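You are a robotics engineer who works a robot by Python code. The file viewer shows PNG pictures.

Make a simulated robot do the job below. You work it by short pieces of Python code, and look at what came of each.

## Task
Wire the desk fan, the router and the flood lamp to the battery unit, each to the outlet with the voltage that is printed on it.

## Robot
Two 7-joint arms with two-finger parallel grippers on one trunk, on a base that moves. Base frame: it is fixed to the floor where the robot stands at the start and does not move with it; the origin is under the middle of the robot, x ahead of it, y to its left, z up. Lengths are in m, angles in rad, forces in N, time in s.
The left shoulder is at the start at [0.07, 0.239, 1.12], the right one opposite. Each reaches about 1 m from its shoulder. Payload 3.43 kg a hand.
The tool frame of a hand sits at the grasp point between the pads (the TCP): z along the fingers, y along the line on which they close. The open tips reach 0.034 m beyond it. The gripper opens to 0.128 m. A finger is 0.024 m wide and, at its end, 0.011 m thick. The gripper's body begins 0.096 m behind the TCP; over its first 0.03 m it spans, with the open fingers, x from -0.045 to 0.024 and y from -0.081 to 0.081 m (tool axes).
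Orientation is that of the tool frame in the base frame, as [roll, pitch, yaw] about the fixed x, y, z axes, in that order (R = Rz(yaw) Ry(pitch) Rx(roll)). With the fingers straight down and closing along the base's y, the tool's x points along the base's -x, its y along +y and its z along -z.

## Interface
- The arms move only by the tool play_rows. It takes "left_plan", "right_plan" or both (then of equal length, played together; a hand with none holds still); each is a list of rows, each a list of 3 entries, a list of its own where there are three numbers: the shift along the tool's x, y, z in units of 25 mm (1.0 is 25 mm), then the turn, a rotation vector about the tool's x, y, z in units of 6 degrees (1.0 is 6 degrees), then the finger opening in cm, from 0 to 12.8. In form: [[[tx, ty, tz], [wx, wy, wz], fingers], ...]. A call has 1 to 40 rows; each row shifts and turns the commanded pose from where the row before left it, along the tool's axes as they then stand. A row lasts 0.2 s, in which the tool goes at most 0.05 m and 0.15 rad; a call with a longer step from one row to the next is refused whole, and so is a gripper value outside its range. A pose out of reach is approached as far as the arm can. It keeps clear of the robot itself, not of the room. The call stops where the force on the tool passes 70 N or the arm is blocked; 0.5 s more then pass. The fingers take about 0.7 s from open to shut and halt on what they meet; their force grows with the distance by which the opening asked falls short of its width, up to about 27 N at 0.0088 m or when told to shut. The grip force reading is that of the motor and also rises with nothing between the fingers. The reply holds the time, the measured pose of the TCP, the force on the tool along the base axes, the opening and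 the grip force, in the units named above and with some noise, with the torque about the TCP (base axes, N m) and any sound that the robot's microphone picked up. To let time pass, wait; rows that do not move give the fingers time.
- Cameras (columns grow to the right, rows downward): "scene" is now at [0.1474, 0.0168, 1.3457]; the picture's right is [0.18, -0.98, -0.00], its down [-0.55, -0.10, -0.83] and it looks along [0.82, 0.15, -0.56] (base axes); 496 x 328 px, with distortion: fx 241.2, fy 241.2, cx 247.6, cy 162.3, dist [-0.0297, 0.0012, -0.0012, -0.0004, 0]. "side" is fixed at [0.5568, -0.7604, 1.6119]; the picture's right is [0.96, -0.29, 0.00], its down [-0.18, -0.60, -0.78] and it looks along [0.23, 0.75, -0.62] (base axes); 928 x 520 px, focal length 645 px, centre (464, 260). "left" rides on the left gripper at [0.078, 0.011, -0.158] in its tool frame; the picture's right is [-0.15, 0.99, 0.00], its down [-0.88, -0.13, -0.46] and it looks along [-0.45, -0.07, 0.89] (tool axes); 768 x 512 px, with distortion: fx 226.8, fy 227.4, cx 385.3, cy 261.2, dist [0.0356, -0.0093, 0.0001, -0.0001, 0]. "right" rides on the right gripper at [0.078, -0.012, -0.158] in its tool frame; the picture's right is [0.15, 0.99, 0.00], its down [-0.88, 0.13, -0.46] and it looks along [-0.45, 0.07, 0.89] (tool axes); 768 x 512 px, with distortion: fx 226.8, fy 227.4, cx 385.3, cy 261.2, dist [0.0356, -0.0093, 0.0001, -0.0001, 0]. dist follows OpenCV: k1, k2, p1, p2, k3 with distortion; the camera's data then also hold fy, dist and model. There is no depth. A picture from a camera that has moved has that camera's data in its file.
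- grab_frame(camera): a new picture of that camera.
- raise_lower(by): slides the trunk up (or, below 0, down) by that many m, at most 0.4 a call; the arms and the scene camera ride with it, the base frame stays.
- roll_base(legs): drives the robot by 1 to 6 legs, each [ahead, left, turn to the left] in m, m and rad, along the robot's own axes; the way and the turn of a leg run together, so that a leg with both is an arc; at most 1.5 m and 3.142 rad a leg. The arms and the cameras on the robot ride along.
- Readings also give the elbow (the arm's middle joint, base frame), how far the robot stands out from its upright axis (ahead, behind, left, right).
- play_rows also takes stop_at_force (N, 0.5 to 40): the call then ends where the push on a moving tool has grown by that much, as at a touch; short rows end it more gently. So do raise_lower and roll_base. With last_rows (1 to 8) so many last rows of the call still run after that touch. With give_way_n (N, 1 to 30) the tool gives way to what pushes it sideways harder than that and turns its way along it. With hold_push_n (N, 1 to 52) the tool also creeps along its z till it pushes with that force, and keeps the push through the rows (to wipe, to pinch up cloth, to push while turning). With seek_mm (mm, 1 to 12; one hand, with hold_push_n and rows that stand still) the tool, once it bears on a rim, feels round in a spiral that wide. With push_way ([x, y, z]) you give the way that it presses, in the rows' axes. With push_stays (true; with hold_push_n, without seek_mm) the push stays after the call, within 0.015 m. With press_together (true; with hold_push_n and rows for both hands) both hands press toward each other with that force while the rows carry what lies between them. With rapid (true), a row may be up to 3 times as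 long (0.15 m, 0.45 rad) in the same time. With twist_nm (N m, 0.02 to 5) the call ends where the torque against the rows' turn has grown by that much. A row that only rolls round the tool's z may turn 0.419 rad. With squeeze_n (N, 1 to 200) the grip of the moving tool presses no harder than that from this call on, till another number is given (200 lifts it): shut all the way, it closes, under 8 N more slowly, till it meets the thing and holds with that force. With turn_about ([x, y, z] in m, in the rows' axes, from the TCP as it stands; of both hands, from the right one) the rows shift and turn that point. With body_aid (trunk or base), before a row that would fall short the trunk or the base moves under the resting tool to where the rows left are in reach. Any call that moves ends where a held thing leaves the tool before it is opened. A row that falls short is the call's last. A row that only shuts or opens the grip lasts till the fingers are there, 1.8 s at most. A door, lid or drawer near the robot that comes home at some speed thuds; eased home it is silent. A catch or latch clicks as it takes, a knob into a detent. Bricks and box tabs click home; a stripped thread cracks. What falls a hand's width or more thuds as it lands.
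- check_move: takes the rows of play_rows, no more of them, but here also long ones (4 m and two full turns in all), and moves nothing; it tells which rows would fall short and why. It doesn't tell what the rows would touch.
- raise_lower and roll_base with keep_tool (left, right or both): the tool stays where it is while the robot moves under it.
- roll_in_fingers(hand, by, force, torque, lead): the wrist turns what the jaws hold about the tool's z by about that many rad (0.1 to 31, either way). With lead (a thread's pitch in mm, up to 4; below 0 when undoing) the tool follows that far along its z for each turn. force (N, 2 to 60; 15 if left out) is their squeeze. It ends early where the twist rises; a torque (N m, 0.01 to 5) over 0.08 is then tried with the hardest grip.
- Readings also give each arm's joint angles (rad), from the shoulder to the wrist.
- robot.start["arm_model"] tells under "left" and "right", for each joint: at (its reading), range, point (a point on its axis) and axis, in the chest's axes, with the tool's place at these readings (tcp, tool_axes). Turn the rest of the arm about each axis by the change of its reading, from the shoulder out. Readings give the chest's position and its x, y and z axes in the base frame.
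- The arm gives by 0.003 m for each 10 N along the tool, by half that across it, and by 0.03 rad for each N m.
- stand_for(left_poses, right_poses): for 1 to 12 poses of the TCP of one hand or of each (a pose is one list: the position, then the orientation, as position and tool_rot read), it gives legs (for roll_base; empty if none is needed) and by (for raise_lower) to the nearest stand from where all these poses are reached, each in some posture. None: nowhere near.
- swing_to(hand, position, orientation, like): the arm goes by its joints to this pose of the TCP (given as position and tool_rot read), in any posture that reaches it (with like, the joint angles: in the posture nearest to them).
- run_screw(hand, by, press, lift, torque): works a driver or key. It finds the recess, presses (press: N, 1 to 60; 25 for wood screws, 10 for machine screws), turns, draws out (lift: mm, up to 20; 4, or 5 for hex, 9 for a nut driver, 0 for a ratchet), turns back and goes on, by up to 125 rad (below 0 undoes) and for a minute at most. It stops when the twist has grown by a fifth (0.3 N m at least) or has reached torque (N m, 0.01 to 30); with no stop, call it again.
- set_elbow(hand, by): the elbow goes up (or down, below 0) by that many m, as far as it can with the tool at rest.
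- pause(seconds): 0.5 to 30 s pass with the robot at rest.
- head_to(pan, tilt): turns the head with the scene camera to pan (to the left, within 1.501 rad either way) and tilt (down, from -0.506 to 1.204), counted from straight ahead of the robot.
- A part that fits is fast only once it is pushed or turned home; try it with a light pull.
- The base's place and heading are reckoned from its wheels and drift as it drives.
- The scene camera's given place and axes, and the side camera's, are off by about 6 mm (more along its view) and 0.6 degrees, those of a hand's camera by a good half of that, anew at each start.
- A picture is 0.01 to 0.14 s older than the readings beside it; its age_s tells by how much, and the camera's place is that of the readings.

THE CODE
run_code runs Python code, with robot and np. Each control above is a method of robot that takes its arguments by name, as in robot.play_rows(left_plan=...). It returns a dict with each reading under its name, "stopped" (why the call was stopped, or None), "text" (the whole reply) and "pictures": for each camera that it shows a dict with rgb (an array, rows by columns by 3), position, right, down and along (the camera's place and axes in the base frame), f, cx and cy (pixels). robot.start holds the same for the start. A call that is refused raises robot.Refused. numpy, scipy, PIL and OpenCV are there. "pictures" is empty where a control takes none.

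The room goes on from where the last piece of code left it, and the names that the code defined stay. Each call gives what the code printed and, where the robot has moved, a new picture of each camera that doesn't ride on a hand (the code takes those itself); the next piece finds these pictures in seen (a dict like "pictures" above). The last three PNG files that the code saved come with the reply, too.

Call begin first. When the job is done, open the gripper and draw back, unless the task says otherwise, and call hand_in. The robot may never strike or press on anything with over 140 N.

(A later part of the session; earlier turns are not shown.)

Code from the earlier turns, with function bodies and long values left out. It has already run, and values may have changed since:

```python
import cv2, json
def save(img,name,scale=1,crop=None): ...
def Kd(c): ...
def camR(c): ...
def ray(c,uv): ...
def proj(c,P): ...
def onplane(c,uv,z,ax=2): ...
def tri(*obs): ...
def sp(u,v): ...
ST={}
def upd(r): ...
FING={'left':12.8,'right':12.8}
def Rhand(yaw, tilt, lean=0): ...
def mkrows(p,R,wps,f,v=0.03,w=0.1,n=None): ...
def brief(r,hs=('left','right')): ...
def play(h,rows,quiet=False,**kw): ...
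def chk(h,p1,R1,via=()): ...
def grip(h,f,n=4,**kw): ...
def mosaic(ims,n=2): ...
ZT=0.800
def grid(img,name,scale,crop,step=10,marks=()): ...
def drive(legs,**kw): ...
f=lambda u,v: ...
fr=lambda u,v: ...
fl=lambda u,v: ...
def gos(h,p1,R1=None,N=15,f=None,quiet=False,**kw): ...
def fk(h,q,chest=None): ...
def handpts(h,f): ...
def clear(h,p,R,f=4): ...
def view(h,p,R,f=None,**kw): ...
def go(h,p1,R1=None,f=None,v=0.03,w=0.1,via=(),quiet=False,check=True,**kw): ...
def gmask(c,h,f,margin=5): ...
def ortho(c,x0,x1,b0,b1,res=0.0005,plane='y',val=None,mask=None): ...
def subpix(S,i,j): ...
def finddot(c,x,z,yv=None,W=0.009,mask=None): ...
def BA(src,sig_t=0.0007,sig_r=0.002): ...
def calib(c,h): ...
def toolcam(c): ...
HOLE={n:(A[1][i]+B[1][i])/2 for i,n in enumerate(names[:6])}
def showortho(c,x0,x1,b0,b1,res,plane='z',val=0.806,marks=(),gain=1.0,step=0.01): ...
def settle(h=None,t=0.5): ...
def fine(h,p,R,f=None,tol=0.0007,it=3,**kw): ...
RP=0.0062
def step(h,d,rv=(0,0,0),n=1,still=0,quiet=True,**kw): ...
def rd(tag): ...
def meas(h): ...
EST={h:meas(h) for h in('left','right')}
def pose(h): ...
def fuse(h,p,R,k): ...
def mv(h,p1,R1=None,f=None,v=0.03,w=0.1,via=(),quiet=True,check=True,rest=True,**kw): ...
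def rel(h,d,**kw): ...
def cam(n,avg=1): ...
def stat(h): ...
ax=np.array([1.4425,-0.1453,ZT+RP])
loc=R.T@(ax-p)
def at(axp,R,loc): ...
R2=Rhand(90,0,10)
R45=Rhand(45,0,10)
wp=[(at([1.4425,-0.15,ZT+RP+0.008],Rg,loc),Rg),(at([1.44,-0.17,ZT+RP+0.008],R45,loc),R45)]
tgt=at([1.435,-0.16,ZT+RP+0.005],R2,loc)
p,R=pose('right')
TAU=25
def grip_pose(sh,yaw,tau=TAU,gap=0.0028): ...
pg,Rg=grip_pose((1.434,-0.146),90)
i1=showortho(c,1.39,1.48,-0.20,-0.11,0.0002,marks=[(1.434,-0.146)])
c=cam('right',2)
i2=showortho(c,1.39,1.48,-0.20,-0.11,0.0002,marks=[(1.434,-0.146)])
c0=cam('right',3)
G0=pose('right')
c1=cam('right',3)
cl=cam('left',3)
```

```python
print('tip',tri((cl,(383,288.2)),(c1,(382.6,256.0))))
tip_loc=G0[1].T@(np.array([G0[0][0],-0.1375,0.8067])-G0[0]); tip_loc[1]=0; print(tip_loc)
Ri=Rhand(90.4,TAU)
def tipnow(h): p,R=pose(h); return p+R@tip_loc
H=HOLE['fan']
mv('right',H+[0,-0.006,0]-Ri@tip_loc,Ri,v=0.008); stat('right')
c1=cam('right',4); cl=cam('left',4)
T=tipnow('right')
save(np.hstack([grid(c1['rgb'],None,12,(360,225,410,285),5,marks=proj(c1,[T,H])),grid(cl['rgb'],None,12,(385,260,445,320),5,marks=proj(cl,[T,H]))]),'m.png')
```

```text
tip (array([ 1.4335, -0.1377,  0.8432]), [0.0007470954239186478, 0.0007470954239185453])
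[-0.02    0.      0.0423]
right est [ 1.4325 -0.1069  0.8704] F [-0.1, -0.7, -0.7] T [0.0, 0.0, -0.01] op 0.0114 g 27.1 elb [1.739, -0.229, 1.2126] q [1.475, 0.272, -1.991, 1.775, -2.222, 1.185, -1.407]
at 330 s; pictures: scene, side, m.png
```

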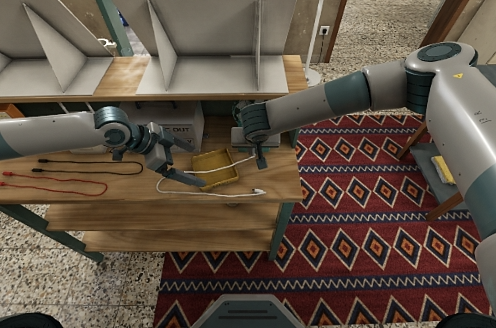

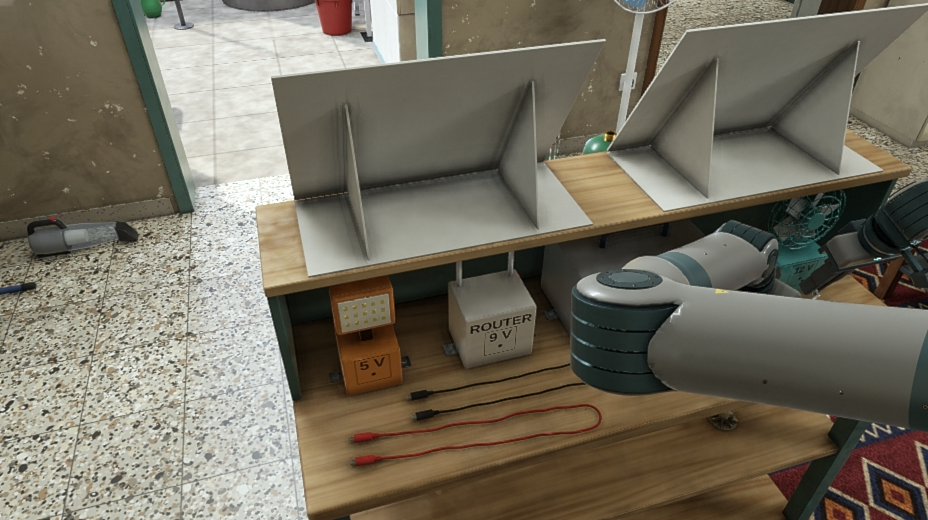

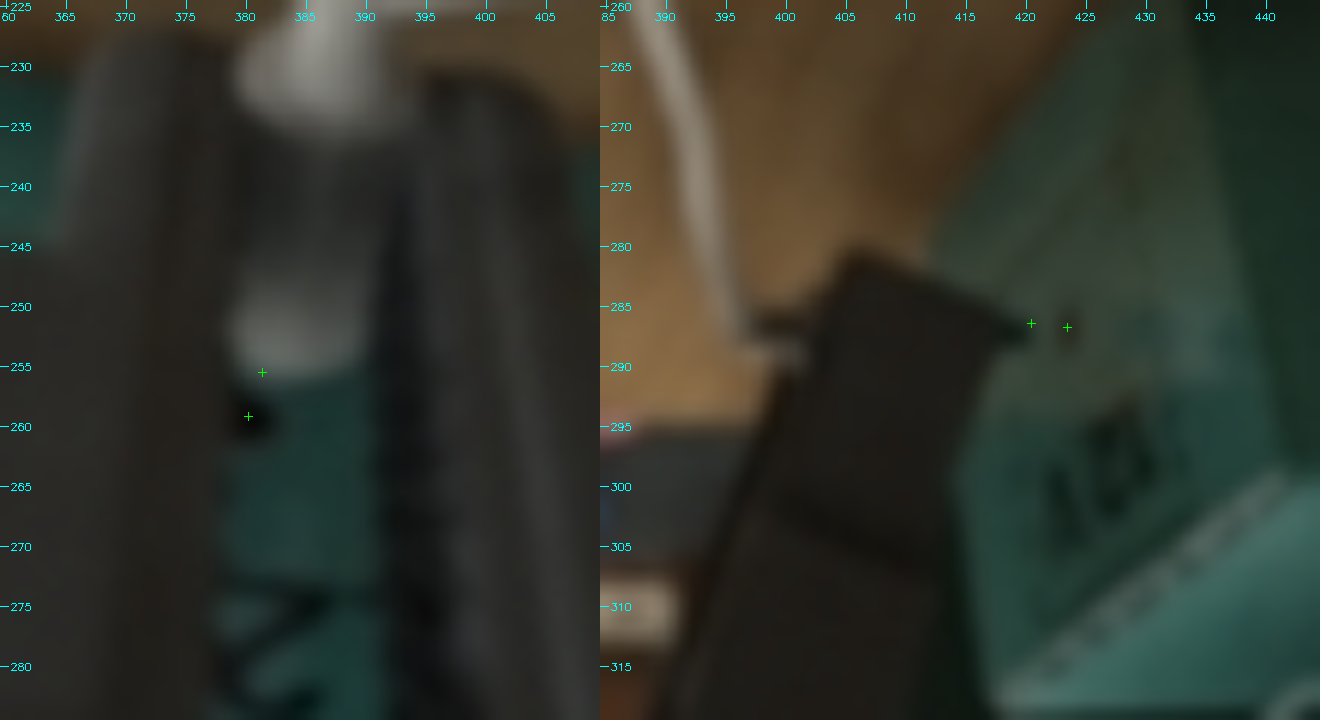

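```python
def plugmodel(T,d,R=0.0064):
    d=d/np.linalg.norm(d); a=np.cross(d,[0,0,1.]); a/=np.linalg.norm(a); b=np.cross(a,d); th=np.linspace(0,2*np.pi,25)
    ring=lambda s,r:[T-d*s+r*(np.cos(t)*a+np.sin(t)*b) for t in th]
    return [ring(0,0.00275),ring(0.0085,R),ring(0.0345,R),ring(0.0445,0.003),[T,T-d*0.0445]]
def overlay(c,crop,scale,curves,gain=1.0,step=5):
    im=grid(np.clip(c['rgb']*gain,0,255).astype('u1'),None,scale,crop,step)
    for cv_ in curves:
        uv=(proj(c,np.array(cv_))-crop[:2]+0.5)*scale-0.5; cv2.polylines(im,[uv.round().astype('i4')],False,(0,255,0),1)
    return im
def fingers(h):
    p,R=pose(h); o=ST[h+'_opening']/2
    return [[p+R@np.array([x,s*(o+t),z]) for x,z in((0.012,0.0),(0.012,0.034),(-0.012,0.034),(-0.012,0))] for s in(-1,1) for t in (0.0,0.011)]
dvec=pose('right')[1]@np.array([-np.cos(np.radians(TAU)),0,np.sin(np.radians(TAU))])
save(np.hstack([overlay(c1,(360,212,410,272),14,plugmodel(T,dvec)+fingers('right'),1.8),overlay(cl,(385,260,445,320),14,plugmodel(T,dvec)+fingers('right')[2:],1.8)]),'m.png')
```

```text
at 330 s; pictures: m.png
```

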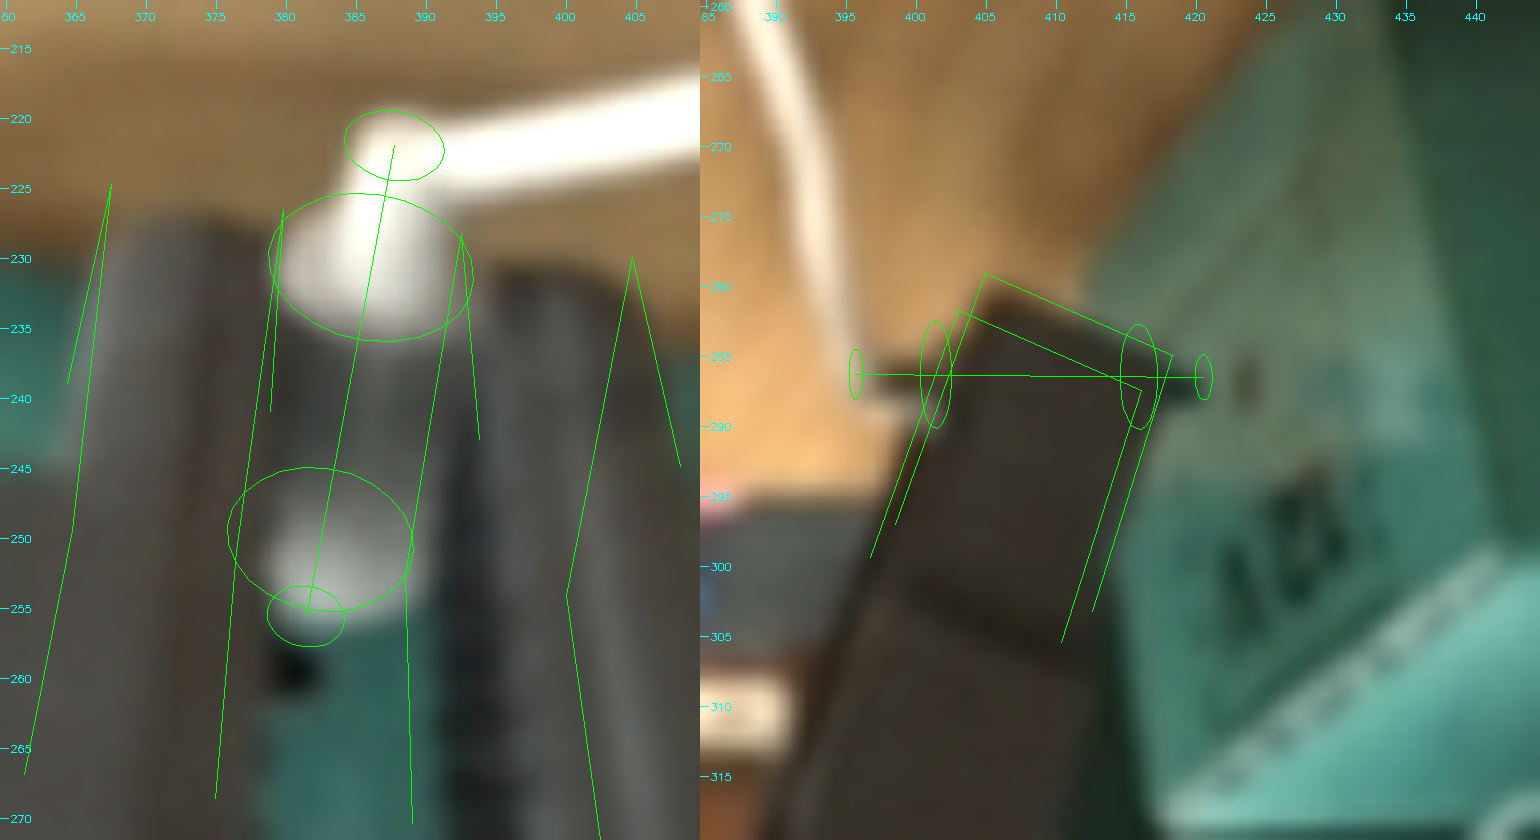

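```python
tip_loc=tip_loc+pose('right')[1].T@np.array([-0.0008,0,0.001])
mv('right',H+[0,-0.003,0]-Ri@tip_loc,Ri,v=0.002)
def fm(h): return np.array(ST[h+'_ft_force'])
settle(t=1); F0=fm('right'); print('F0',F0)
dirI=np.array([np.cos(np.radians(90.4)),np.sin(np.radians(90.4)),0])
def creep(h,d,n,F0,lim=6):
    for i in range(n):
        p,R=pose(h); r=play(h,mkrows(p,R,[(p+d,R)],FING[h],n=1)+[[[0,0,0],[0,0,0],FING[h]]]*2,True); txt=r['text']; settle(); EST[h]=(p+d,R)
        F=fm(h)-F0; snd=[l for l in (txt+'\n'+ST['text']).split('\n') if 'sound' in l or 'click' in l]
        print(i,'tip-H mm',(tipnow(h)-H)*1000,'F',F,'T',ST[h+'_ft_torque'],'read',ST[h+'_position'],snd)
        if np.linalg.norm(F)>lim or r['stopped']: break
creep('right',dirI*0.001,12,F0)
c1=cam('right',4); cl=cam('left',4); T=tipnow('right')
save(np.hstack([overlay(c1,(360,212,410,272),14,[],1.8),overlay(cl,(385,260,445,320),14,[],1.8)]),'m.png')
```

```text
F0 [ 0.5 -0.4 -0.3]
0 tip-H mm [-0.0308 -2.0107 -0.0624] F [-0.6  1.   0.1] T [0.01, -0.01, -0.01] read [1.4347, -0.1047, 0.8695] []
1 tip-H mm [-0.0377 -1.0107 -0.0624] F [-1.1  0.   0. ] T [0.02, 0.03, 0.0] read [1.4345, -0.1037, 0.8696] []
2 tip-H mm [-0.0447 -0.0108 -0.0624] F [-1.6  0.3  0.7] T [0.02, -0.03, -0.04] read [1.4345, -0.1029, 0.8692] []
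3 tip-H mm [-0.0517  0.9892 -0.0624] F [-0.2  0.3  0.4] T [0.01, 0.01, -0.01] read [1.4345, -0.1007, 0.8696] []
4 tip-H mm [-0.0587  1.9892 -0.0624] F [ 0.3  1.3 -0.2] T [0.02, 0.0, -0.03] read [1.4352, -0.1002, 0.8693] []
5 tip-H mm [-0.0657  2.9892 -0.0624] F [ 0.2 -1.5 -2.5] T [-0.16, -0.05, -0.04] read [1.4344, -0.0992, 0.8687] []
6 tip-H mm [-0.0726  3.9891 -0.0624] F [ 1.7 -2.4 -1.2] T [-0.1, -0.04, -0.04] read [1.4343, -0.0976, 0.8687] []
7 tip-H mm [-0.0796  4.9891 -0.0624] F [ 0.9 -2.9 -0.6] T [-0.14, -0.07, -0.07] read [1.4347, -0.0983, 0.8683] []
8 tip-H mm [-0.0866  5.9891 -0.0624] F [ 1.6 -4.4 -1.4] T [-0.17, -0.07, -0.1] read [1.4347, -0.098, 0.8683] []
9 tip-H mm [-0.0936  6.9891 -0.0624] F [ 1.2 -4.8 -2.3] T [-0.25, -0.07, -0.09] read [1.4347, -0.096, 0.8696] []
10 tip-H mm [-0.1006  7.989  -0.0624] F [ 2.3 -5.5 -2.8] T [-0.26, -0.1, -0.03] read [1.4347, -0.0956, 0.8697] []
at 345 s; pictures: scene, side, m.png
```

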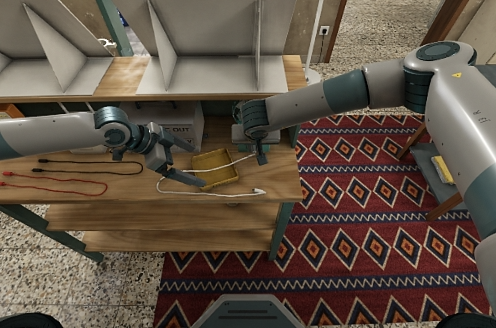

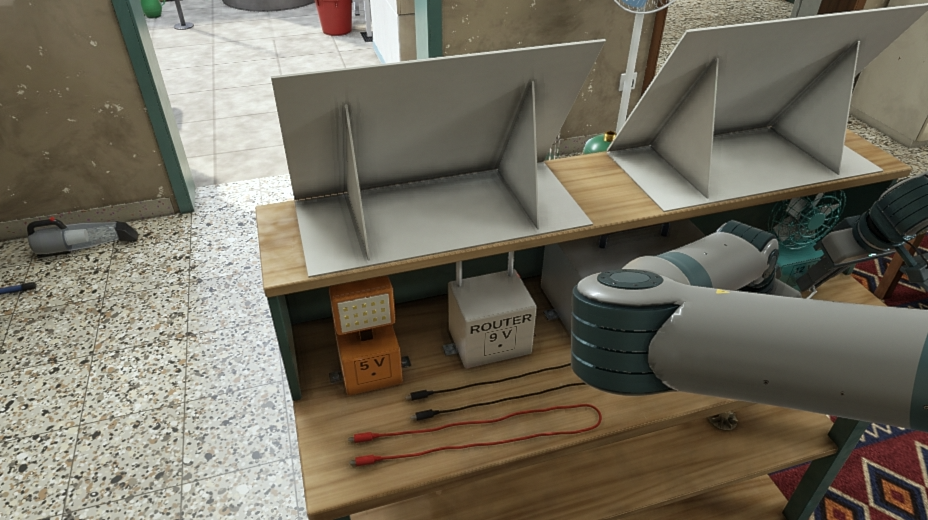

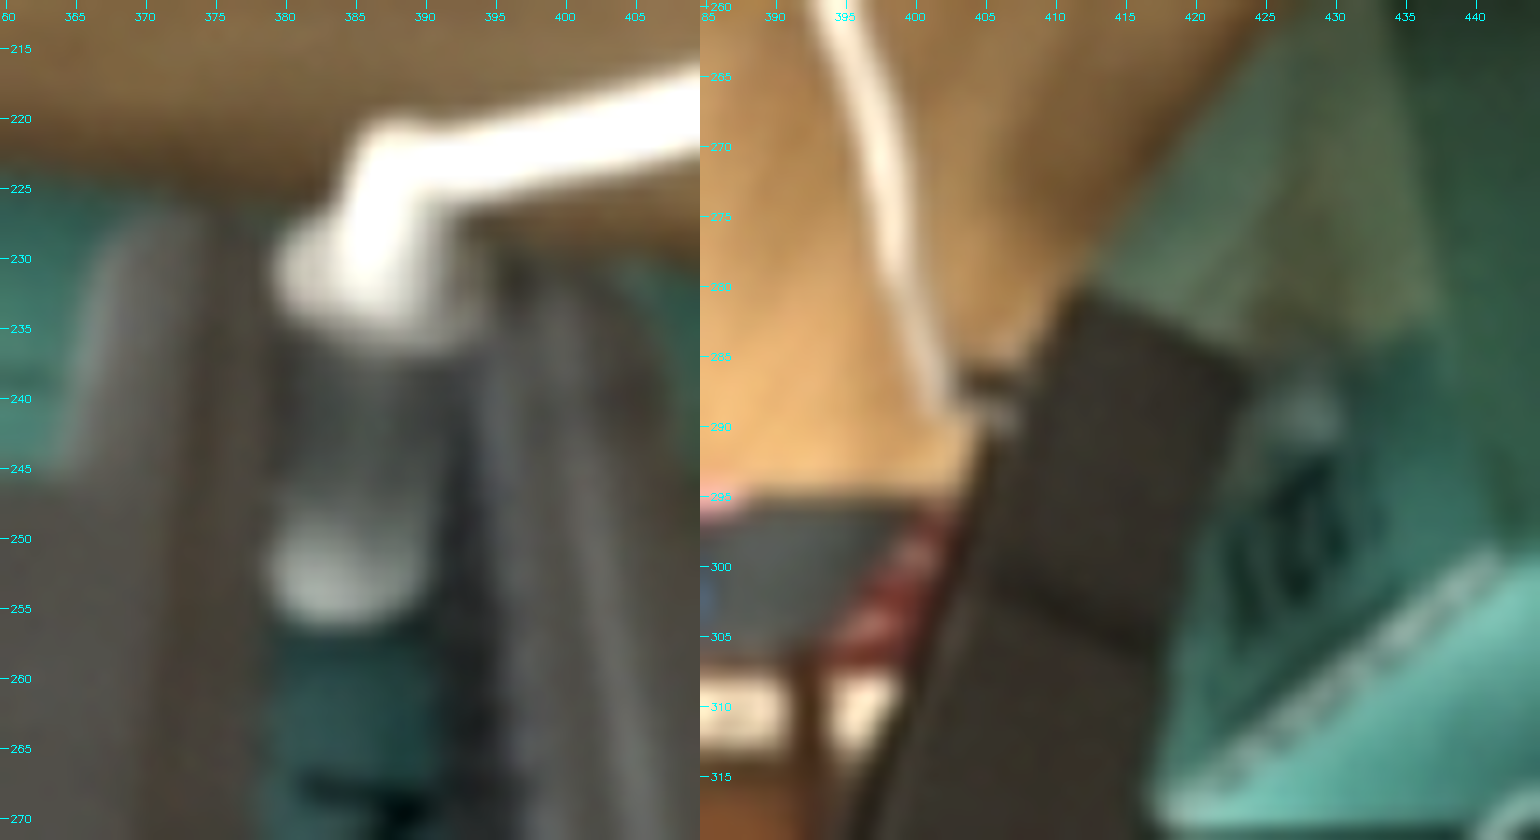

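```python
def extra(r):
    known=('time_s','left_','right_','trunk tr','robot x','stands out','chest ','head pan','left joints','right joints')
    return [l for l in r['text'].split('\n') if not l.startswith(known)]
def creep(h,d,n,F0,lim=6):
    d=np.array(d,float)
    for i in range(n):
        p,R=pose(h); r=play(h,mkrows(p,R,[(p+d,R)],FING[h],n=1)+[[[0,0,0],[0,0,0],FING[h]]]*2,True); ex=extra(r); ex+=extra(settle()); EST[h]=(p+d,R)
        F=fm(h)-F0
        print(i,'tip-H',((tipnow(h)-H)*1000).round(1),'F',F,'T',ST[h+'_ft_torque'],'read',((meas(h)[0]-p-d)*1000).round(1),ex)
        if np.linalg.norm(F)>lim or r['stopped']: break
    return F
F0=np.array([0,0,0.])
creep('right',[0.0004,0,-0.0006],1,F0)
creep('right',dirI*0.0007,10,F0,lim=14)
c1=cam('right',4); cl=cam('left',4)
save(np.hstack([overlay(c1,(360,212,410,272),14,[],1.8),overlay(cl,(385,260,445,320),14,[],1.8)]),'m.png')
```

```text
0 tip-H [ 0.3  8.  -0.7] F [ 2.1 -5.1 -0.7] T [-0.18, -0.11, -0.1] read [ 0.1 -3.   0.2] []
0 tip-H [ 0.3  8.7 -0.7] F [ 1.5 -7.1 -0.8] T [-0.23, -0.07, -0.1] read [-0.4 -3.4  0.2] []
1 tip-H [ 0.3  9.4 -0.7] F [ 1.5 -7.9  0.4] T [-0.23, -0.02, -0.05] read [ 0.  -3.6  1.4] []
2 tip-H [ 0.3 10.1 -0.7] F [ 2.7 -9.2  0. ] T [-0.26, -0.07, -0.09] read [-0.  -4.   0.2] []
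3 tip-H [ 0.3 10.8 -0.7] F [ 3.4 -9.6  0. ] T [-0.25, -0.07, -0.1] read [-0.  -4.7  0.2] []
4 tip-H [ 0.3 11.5 -0.7] F [  2.6 -11.1  -0.6] T [-0.28, -0.12, -0.14] read [-0.5 -4.3 -0.1] []
5 tip-H [ 0.3 12.2 -0.7] F [  3.5 -10.3   0.7] T [-0.32, -0.11, -0.12] read [-0.6 -4.7 -0.1] []
6 tip-H [ 0.3 12.9 -0.7] F [ 3.2 -7.3 -0.8] T [-0.25, -0.08, -0.11] read [-0.8 -4.4  0.4] ['heard: snap']
7 tip-H [ 0.3 13.6 -0.7] F [ 2.8 -7.1 -1.1] T [-0.22, -0.05, -0.08] read [-0.8 -5.   0.4] []
8 tip-H [ 0.3 14.3 -0.7] F [ 3.6 -7.4  0. ] T [-0.24, -0.09, -0.05] read [-0.1 -4.3 -0.3] []
9 tip-H [ 0.3 15.  -0.7] F [ 2.8 -9.5  0.1] T [-0.23, -0.09, -0.1] read [-0.1 -4.8 -0.3] []
at 359 s; pictures: scene, side, m.png
```

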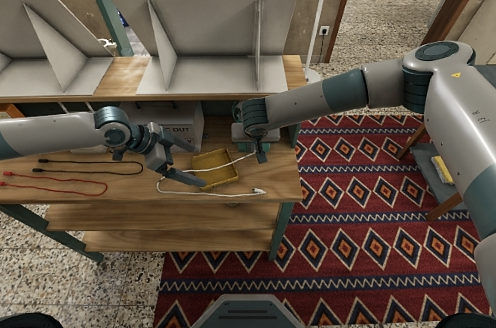

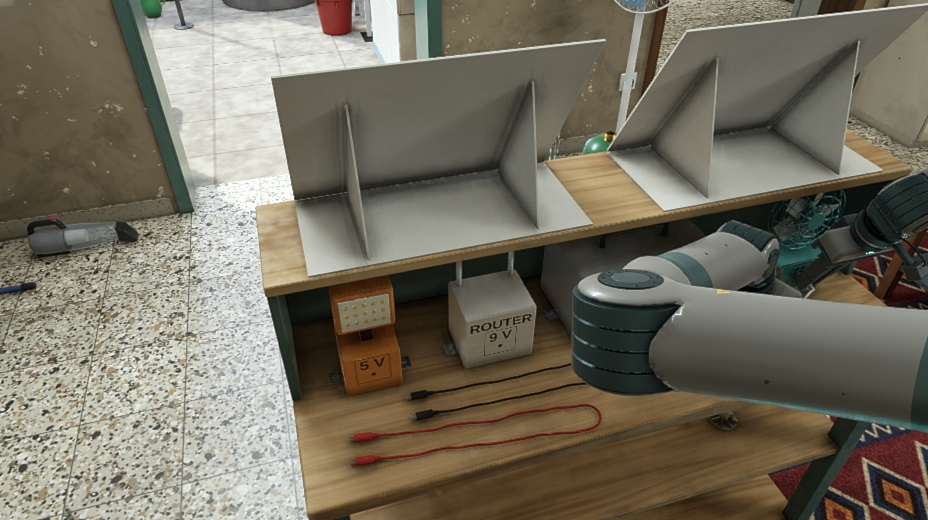

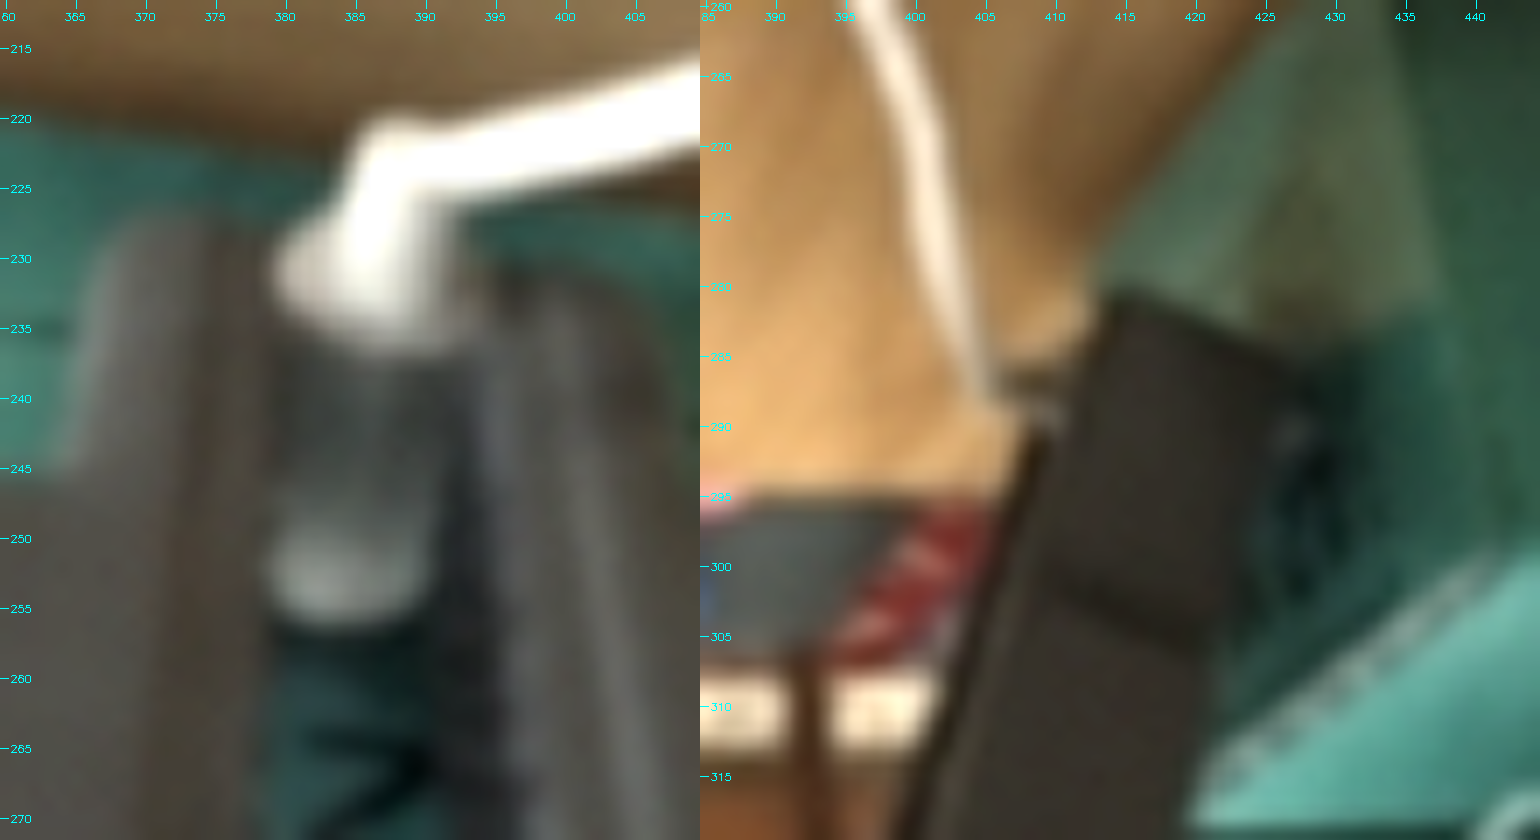

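```python
creep('right',dirI*0.0007,5,F0,lim=14)
print('back')
for i in range(12):
    F=creep('right',-dirI*0.001+[0.0001 if fm('right')[0]>1.5 else 0,0,0],1,F0,lim=30)
    if F[1]>2.0: break
c1=cam('right',4); cl=cam('left',4)
save(np.hstack([overlay(c1,(360,212,410,272),14,[],1.8),overlay(cl,(385,260,445,320),14,[],1.8)]),'m.png')
```

```text
0 tip-H [ 0.2 15.7 -0.7] F [ 3.4 -8.6  0. ] T [-0.26, -0.13, -0.08] read [-0.1 -5.5 -0.3] []
1 tip-H [ 0.2 16.4 -0.7] F [  4.  -11.4   0.6] T [-0.29, -0.1, -0.14] read [ 0.4 -5.8  0.5] []
2 tip-H [ 0.2 17.1 -0.7] F [  3.7 -12.1   0.8] T [-0.3, -0.1, -0.1] read [ 0.4 -6.6  0.5] []
3 tip-H [ 0.2 17.8 -0.7] F [  4.1 -14.5   0.9] T [-0.36, -0.11, -0.13] read [ 0.6 -7.   0.5] []
back
0 tip-H [ 0.3 16.8 -0.7] F [  4.4 -11.1   0.3] T [-0.29, -0.09, -0.11] read [ 0.5 -6.1  0.3] []
0 tip-H [ 0.4 15.8 -0.7] F [ 3.7 -9.5 -0.9] T [-0.25, -0.06, -0.12] read [ 0.3 -5.3 -0.3] []
0 tip-H [ 0.6 14.8 -0.7] F [ 4.1 -8.   1.9] T [-0.14, -0.08, -0.1] read [-1.2 -3.6 -0.9] []
0 tip-H [ 0.7 13.8 -0.7] F [ 1.5 -4.8 -1.1] T [-0.11, -0.02, -0.03] read [-0.1 -3.2 -0.1] []
0 tip-H [ 0.7 12.8 -0.7] F [-0.4 -3.2 -0.3] T [-0.13, -0.04, -0.01] read [-0.  -1.5 -0.3] []
0 tip-H [ 0.7 11.8 -0.7] F [ 1.5 -2.3 -1.7] T [-0.11, -0.03, -0.06] read [-0.  -0.5 -0.3] []
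0 tip-H [ 0.7 10.8 -0.7] F [-1.5  0.2  0.1] T [-0.02, 0.02, 0.01] read [-0.4  0.1 -0.5] []
0 tip-H [ 0.7  9.8 -0.7] F [-2.   4.  -1.1] T [0.1, 0.07, 0.04] read [-0.3  0.7 -0.4] []
at 373 s; pictures: scene, side, m.png
```

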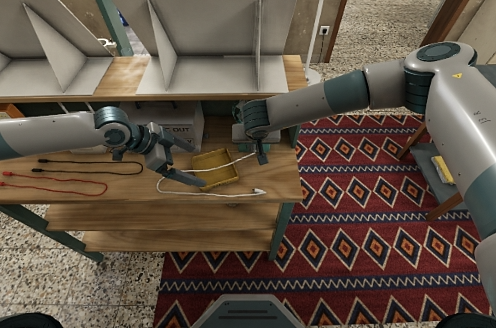

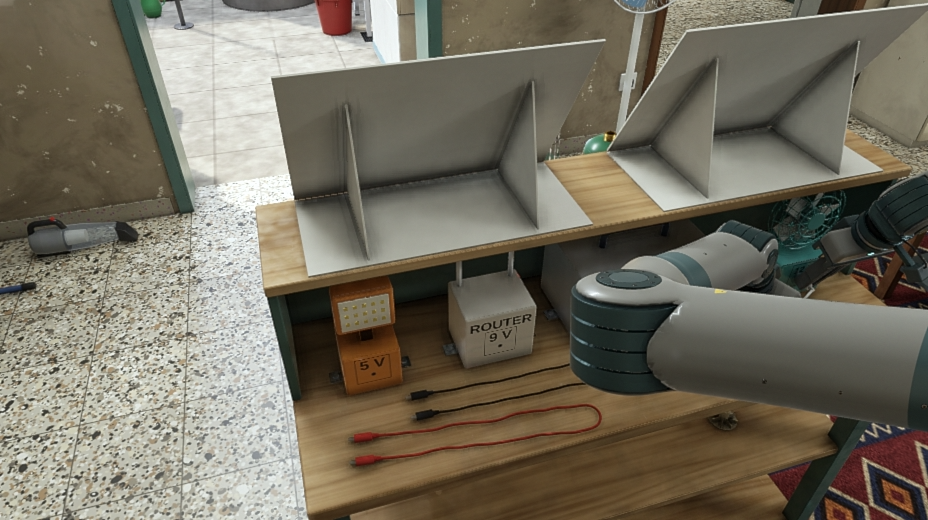

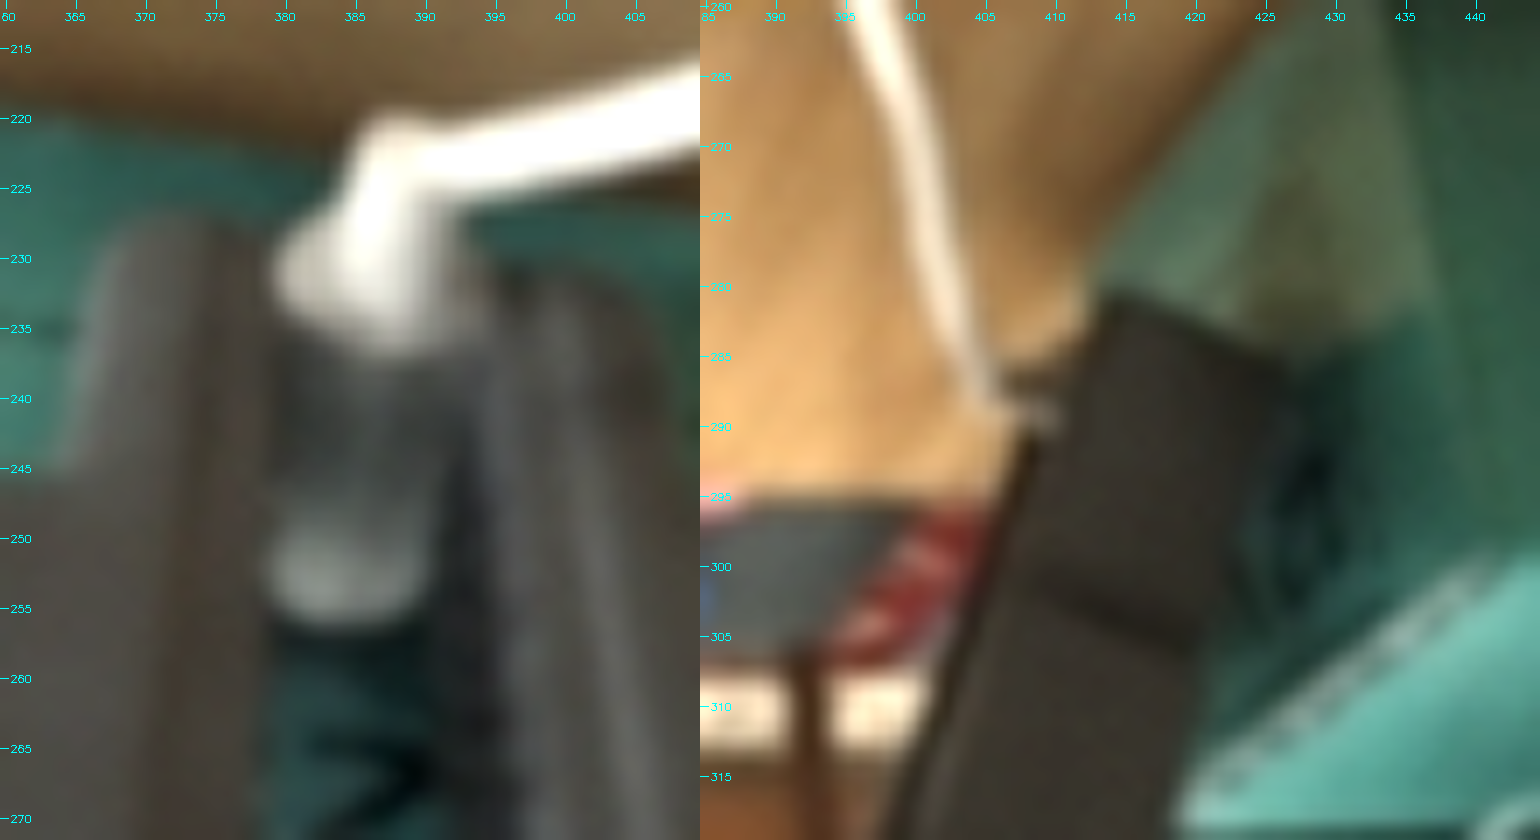

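```python
creep('right',dirI*0.0025,2,F0,lim=10)
creep('right',-dirI*0.0035,1,F0,lim=30)
grip('right',2.2,n=4)
EST['right']=meas('right'); p,R=pose('right')
mv('right',p+[0,-0.002,0.0]-0.035*R[:,2],v=0.006); stat('right')
mv('right',[1.435,-0.16,0.90],Rhand(90,25),f=8)
c1=cam('right',4); cl=cam('left',4)
H=HOLE['fan']
save(np.hstack([overlay(c1,(350,230,420,300),12,plugmodel(H+[0,0.0085,0],dirI),1.5),overlay(cl,(385,255,455,325),12,plugmodel(H+[0,0.0085,0],dirI),1.8)]),'m.png')
save(np.hstack([overlay(c1,(350,230,420,300),12,[],1.5),overlay(cl,(385,255,455,325),12,[],1.8)]),'l.png')
```

```text
0 tip-H [ 0.7 12.3 -0.7] F [-1.9 -1.5  0. ] T [-0.05, 0.04, 0.06] read [-0.8 -1.5 -0.3] []
1 tip-H [ 0.7 14.8 -0.7] F [ 0.  -7.8  1. ] T [-0.19, 0.01, 0.04] read [-0.9 -4.2  0.1] []
0 tip-H [ 0.7 11.3 -0.7] F [-3.3 -0.3  1.2] T [0.01, 0.11, 0.11] read [-0.3 -1.2 -0.6] []
t=377.8 stop=None
 right: p=[ 1.4367 -0.092   0.8675] rot=[-3.138  0.437 -1.562] F=[0.5, 0.0, 0.3] T=[0.01, 0.01, -0.01] op=0.0225 g=0.1 elb=[1.7419, -0.2287, 1.2156] q=[1.475, 0.271, -1.99, 1.726, -2.206, 1.161, -1.456]
  ** right joints allow a turn about the tool's z of: [5.236, -1.92]
right est [ 1.4357 -0.1079  0.8995] F [0.8, -0.6, 0.7] T [-0.01, -0.01, -0.02] op 0.0225 g 0.0 elb [1.7457, -0.225, 1.2356] q [1.522, 0.29, -1.967, 1.817, -2.176, 1.216, -1.424]
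at 382 s; pictures: scene, side, m.png, l.png
```

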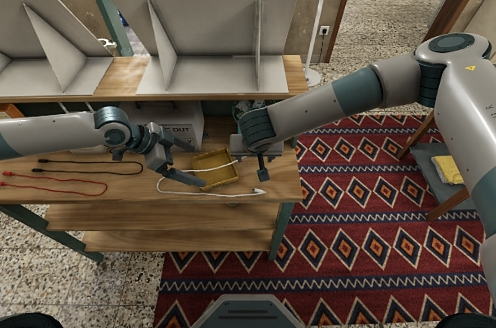

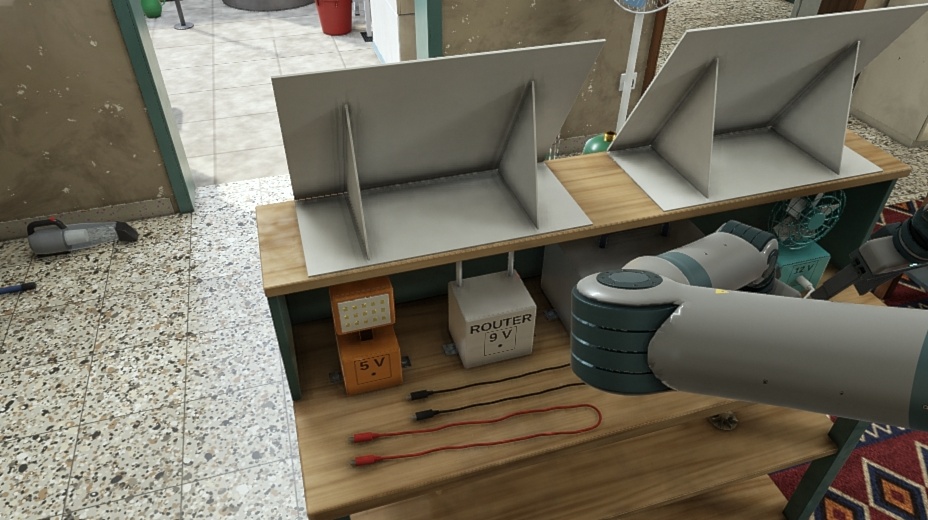

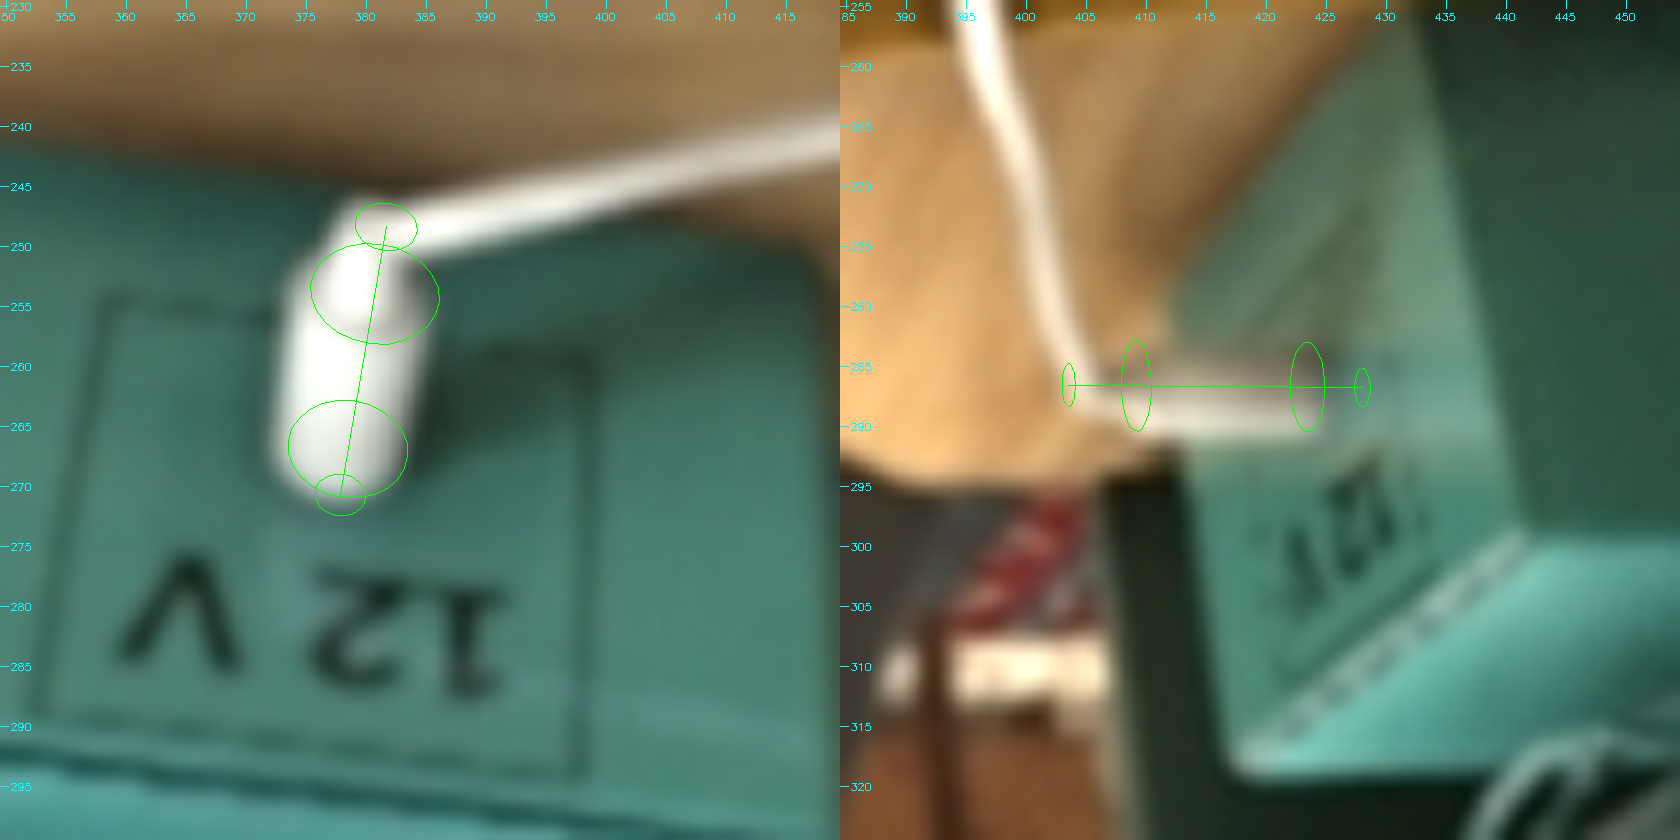

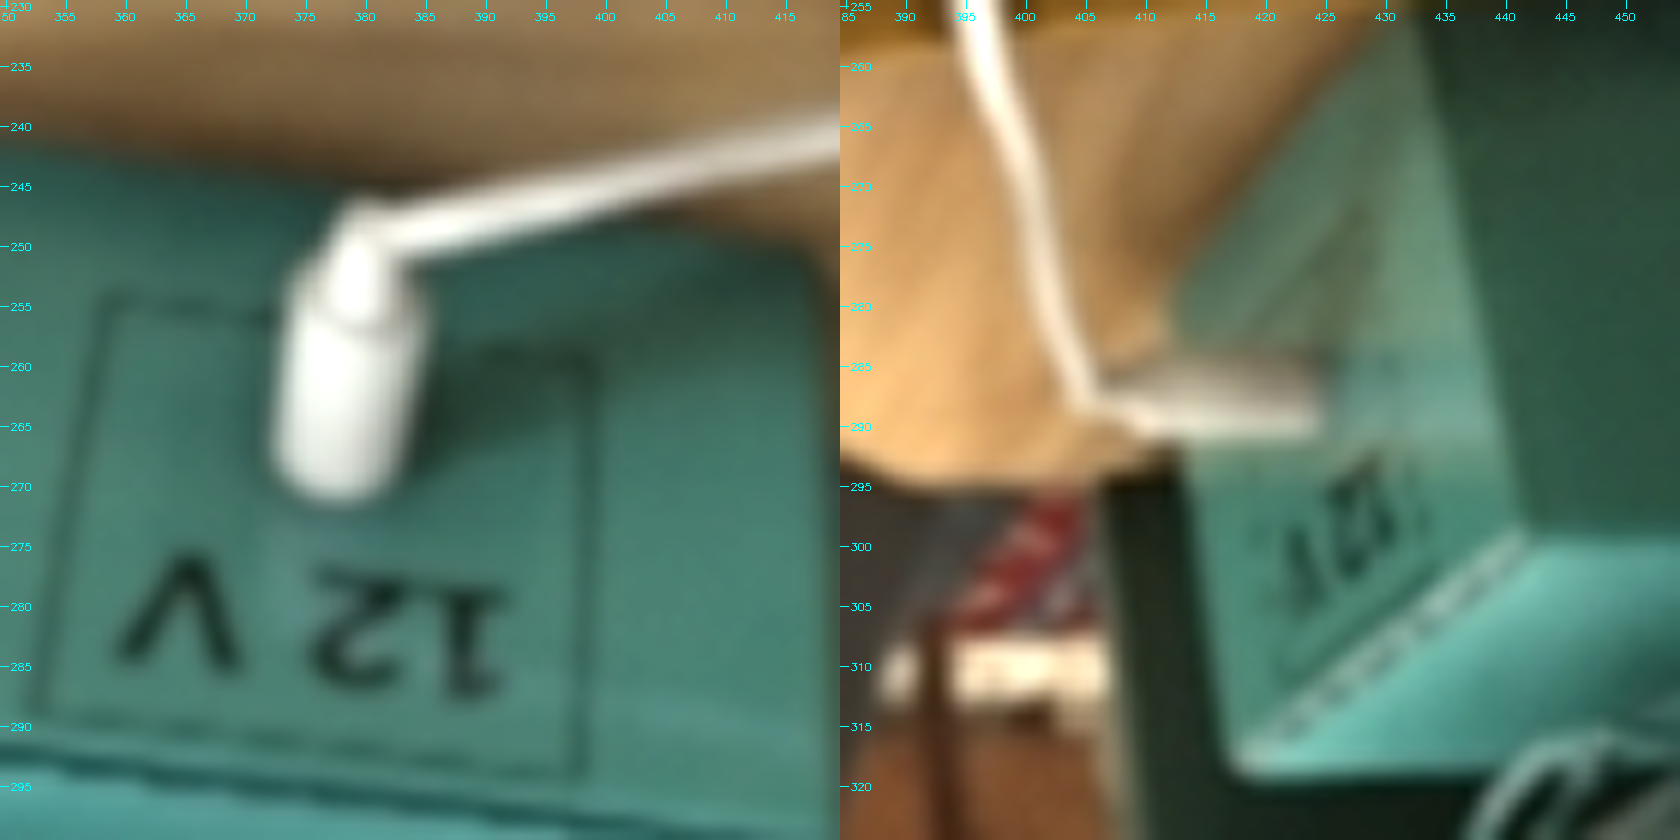

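```python
mv('left',[1.10,-0.20,0.95],Rhand(35,30))
Rg=Rhand(166,0,0)
mv('right',[1.445,-0.222,0.875],Rg,f=2.2,via=[([1.44,-0.21,0.91],Rhand(110,10))]); stat('right')
c=cam('right',3)
save(showortho(c,1.39,1.50,-0.28,-0.17,0.00015),'m.png')
```

```text
right est [ 1.4449 -0.2218  0.8752] F [1.1, -0.5, -0.4] T [0.01, 0.03, -0.01] op 0.0218 g 0.0 elb [1.7434, -0.2263, 1.2649] q [1.569, 0.278, -2.087, 1.852, -1.71, 1.072, -2.866]
at 388 s; pictures: scene, side, m.png
```

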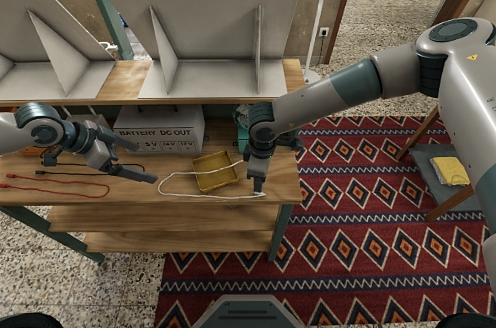

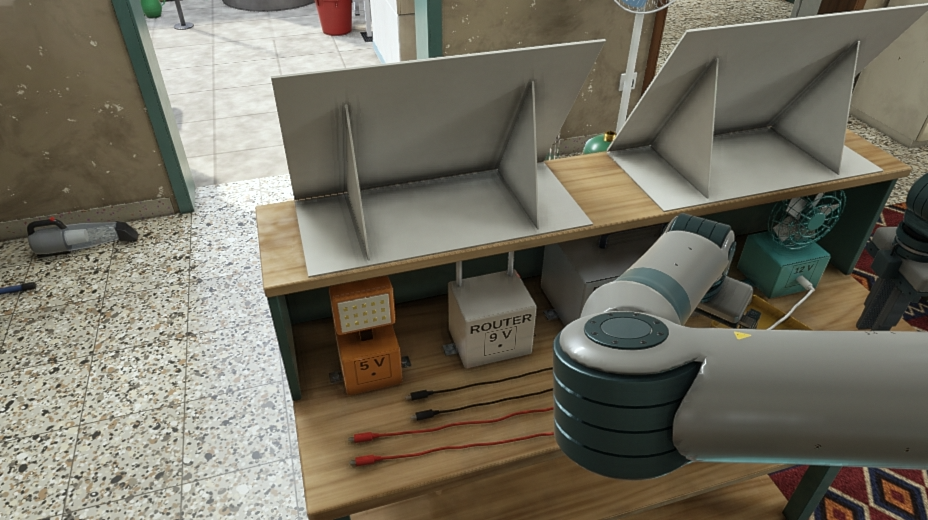

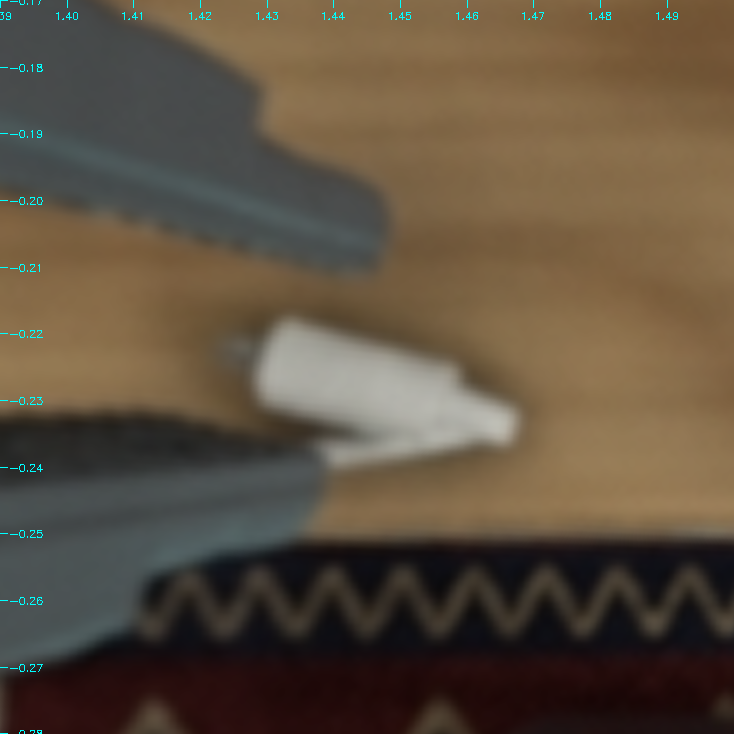

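```python
Rg=Rhand(165.5,0,0); ax=np.array([1.4385,-0.2258,ZT+0.0064])
pg=np.array([ax[0],ax[1],ZT+0.034])
mv('right',pg+[0,0,0.018],Rg,f=1.9,v=0.008)
c=cam('right',2); i1=showortho(c,1.40,1.49,-0.27,-0.18,0.0002,marks=[ax])
mv('right',pg,Rg,v=0.001,stop_at_force=2.5); stat('right')
c=cam('right',2); i2=showortho(c,1.40,1.49,-0.27,-0.18,0.0002,marks=[ax])
grip('right',0,n=5)
c=cam('right',2); i3=showortho(c,1.40,1.49,-0.27,-0.18,0.0002,marks=[ax])
save(np.hstack([i1,i2,i3]),'m.png')
```

```text
t=393.1 stop=stopped in row 16 (right hand): the force on the tool changed by as much as was asked; the commanded pose now lies on the row's line, as far along as the tool got
 right: p=[ 1.4389 -0.2242  0.8383] rot=[ 3.138  0.001 -0.254] F=[0.0, 0.1, 1.0] T=[-0.02, 0.02, 0.0] op=0.0189 g=0.3 elb=[1.7332, -0.2212, 1.2356] q=[1.52, 0.253, -2.101, 1.819, -1.754, 1.056, -2.841]
  ** right joints allow a turn about the tool's z of: [6.283, -0.175] | stopped in row 16 (right hand): the force on the tool changed by as much as was asked; the commanded pose now lies on the row's line, as far along as the tool got
right est [ 1.4379 -0.2242  0.8381] F [0.2, -0.2, 1.0] T [-0.02, 0.0, -0.02] op 0.0189 g 0.0 elb [1.7288, -0.2263, 1.2371] q [1.52, 0.251, -2.103, 1.822, -1.758, 1.058, -2.836]
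t=395.1 stop=None
 right: p=[ 1.4386 -0.2249  0.8378] rot=[-3.134  0.003 -0.253] F=[-0.3, -0.9, 0.6] T=[-0.02, 0.02, 0.03] op=0.0119 g=26.8 elb=[1.7288, -0.2263, 1.2371] q=[1.522, 0.251, -2.105, 1.827, -1.768, 1.056, -2.827]
  ** right joints allow a turn about the tool's z of: [6.283, -0.175]
at 395 s; pictures: scene, side, m.png
```

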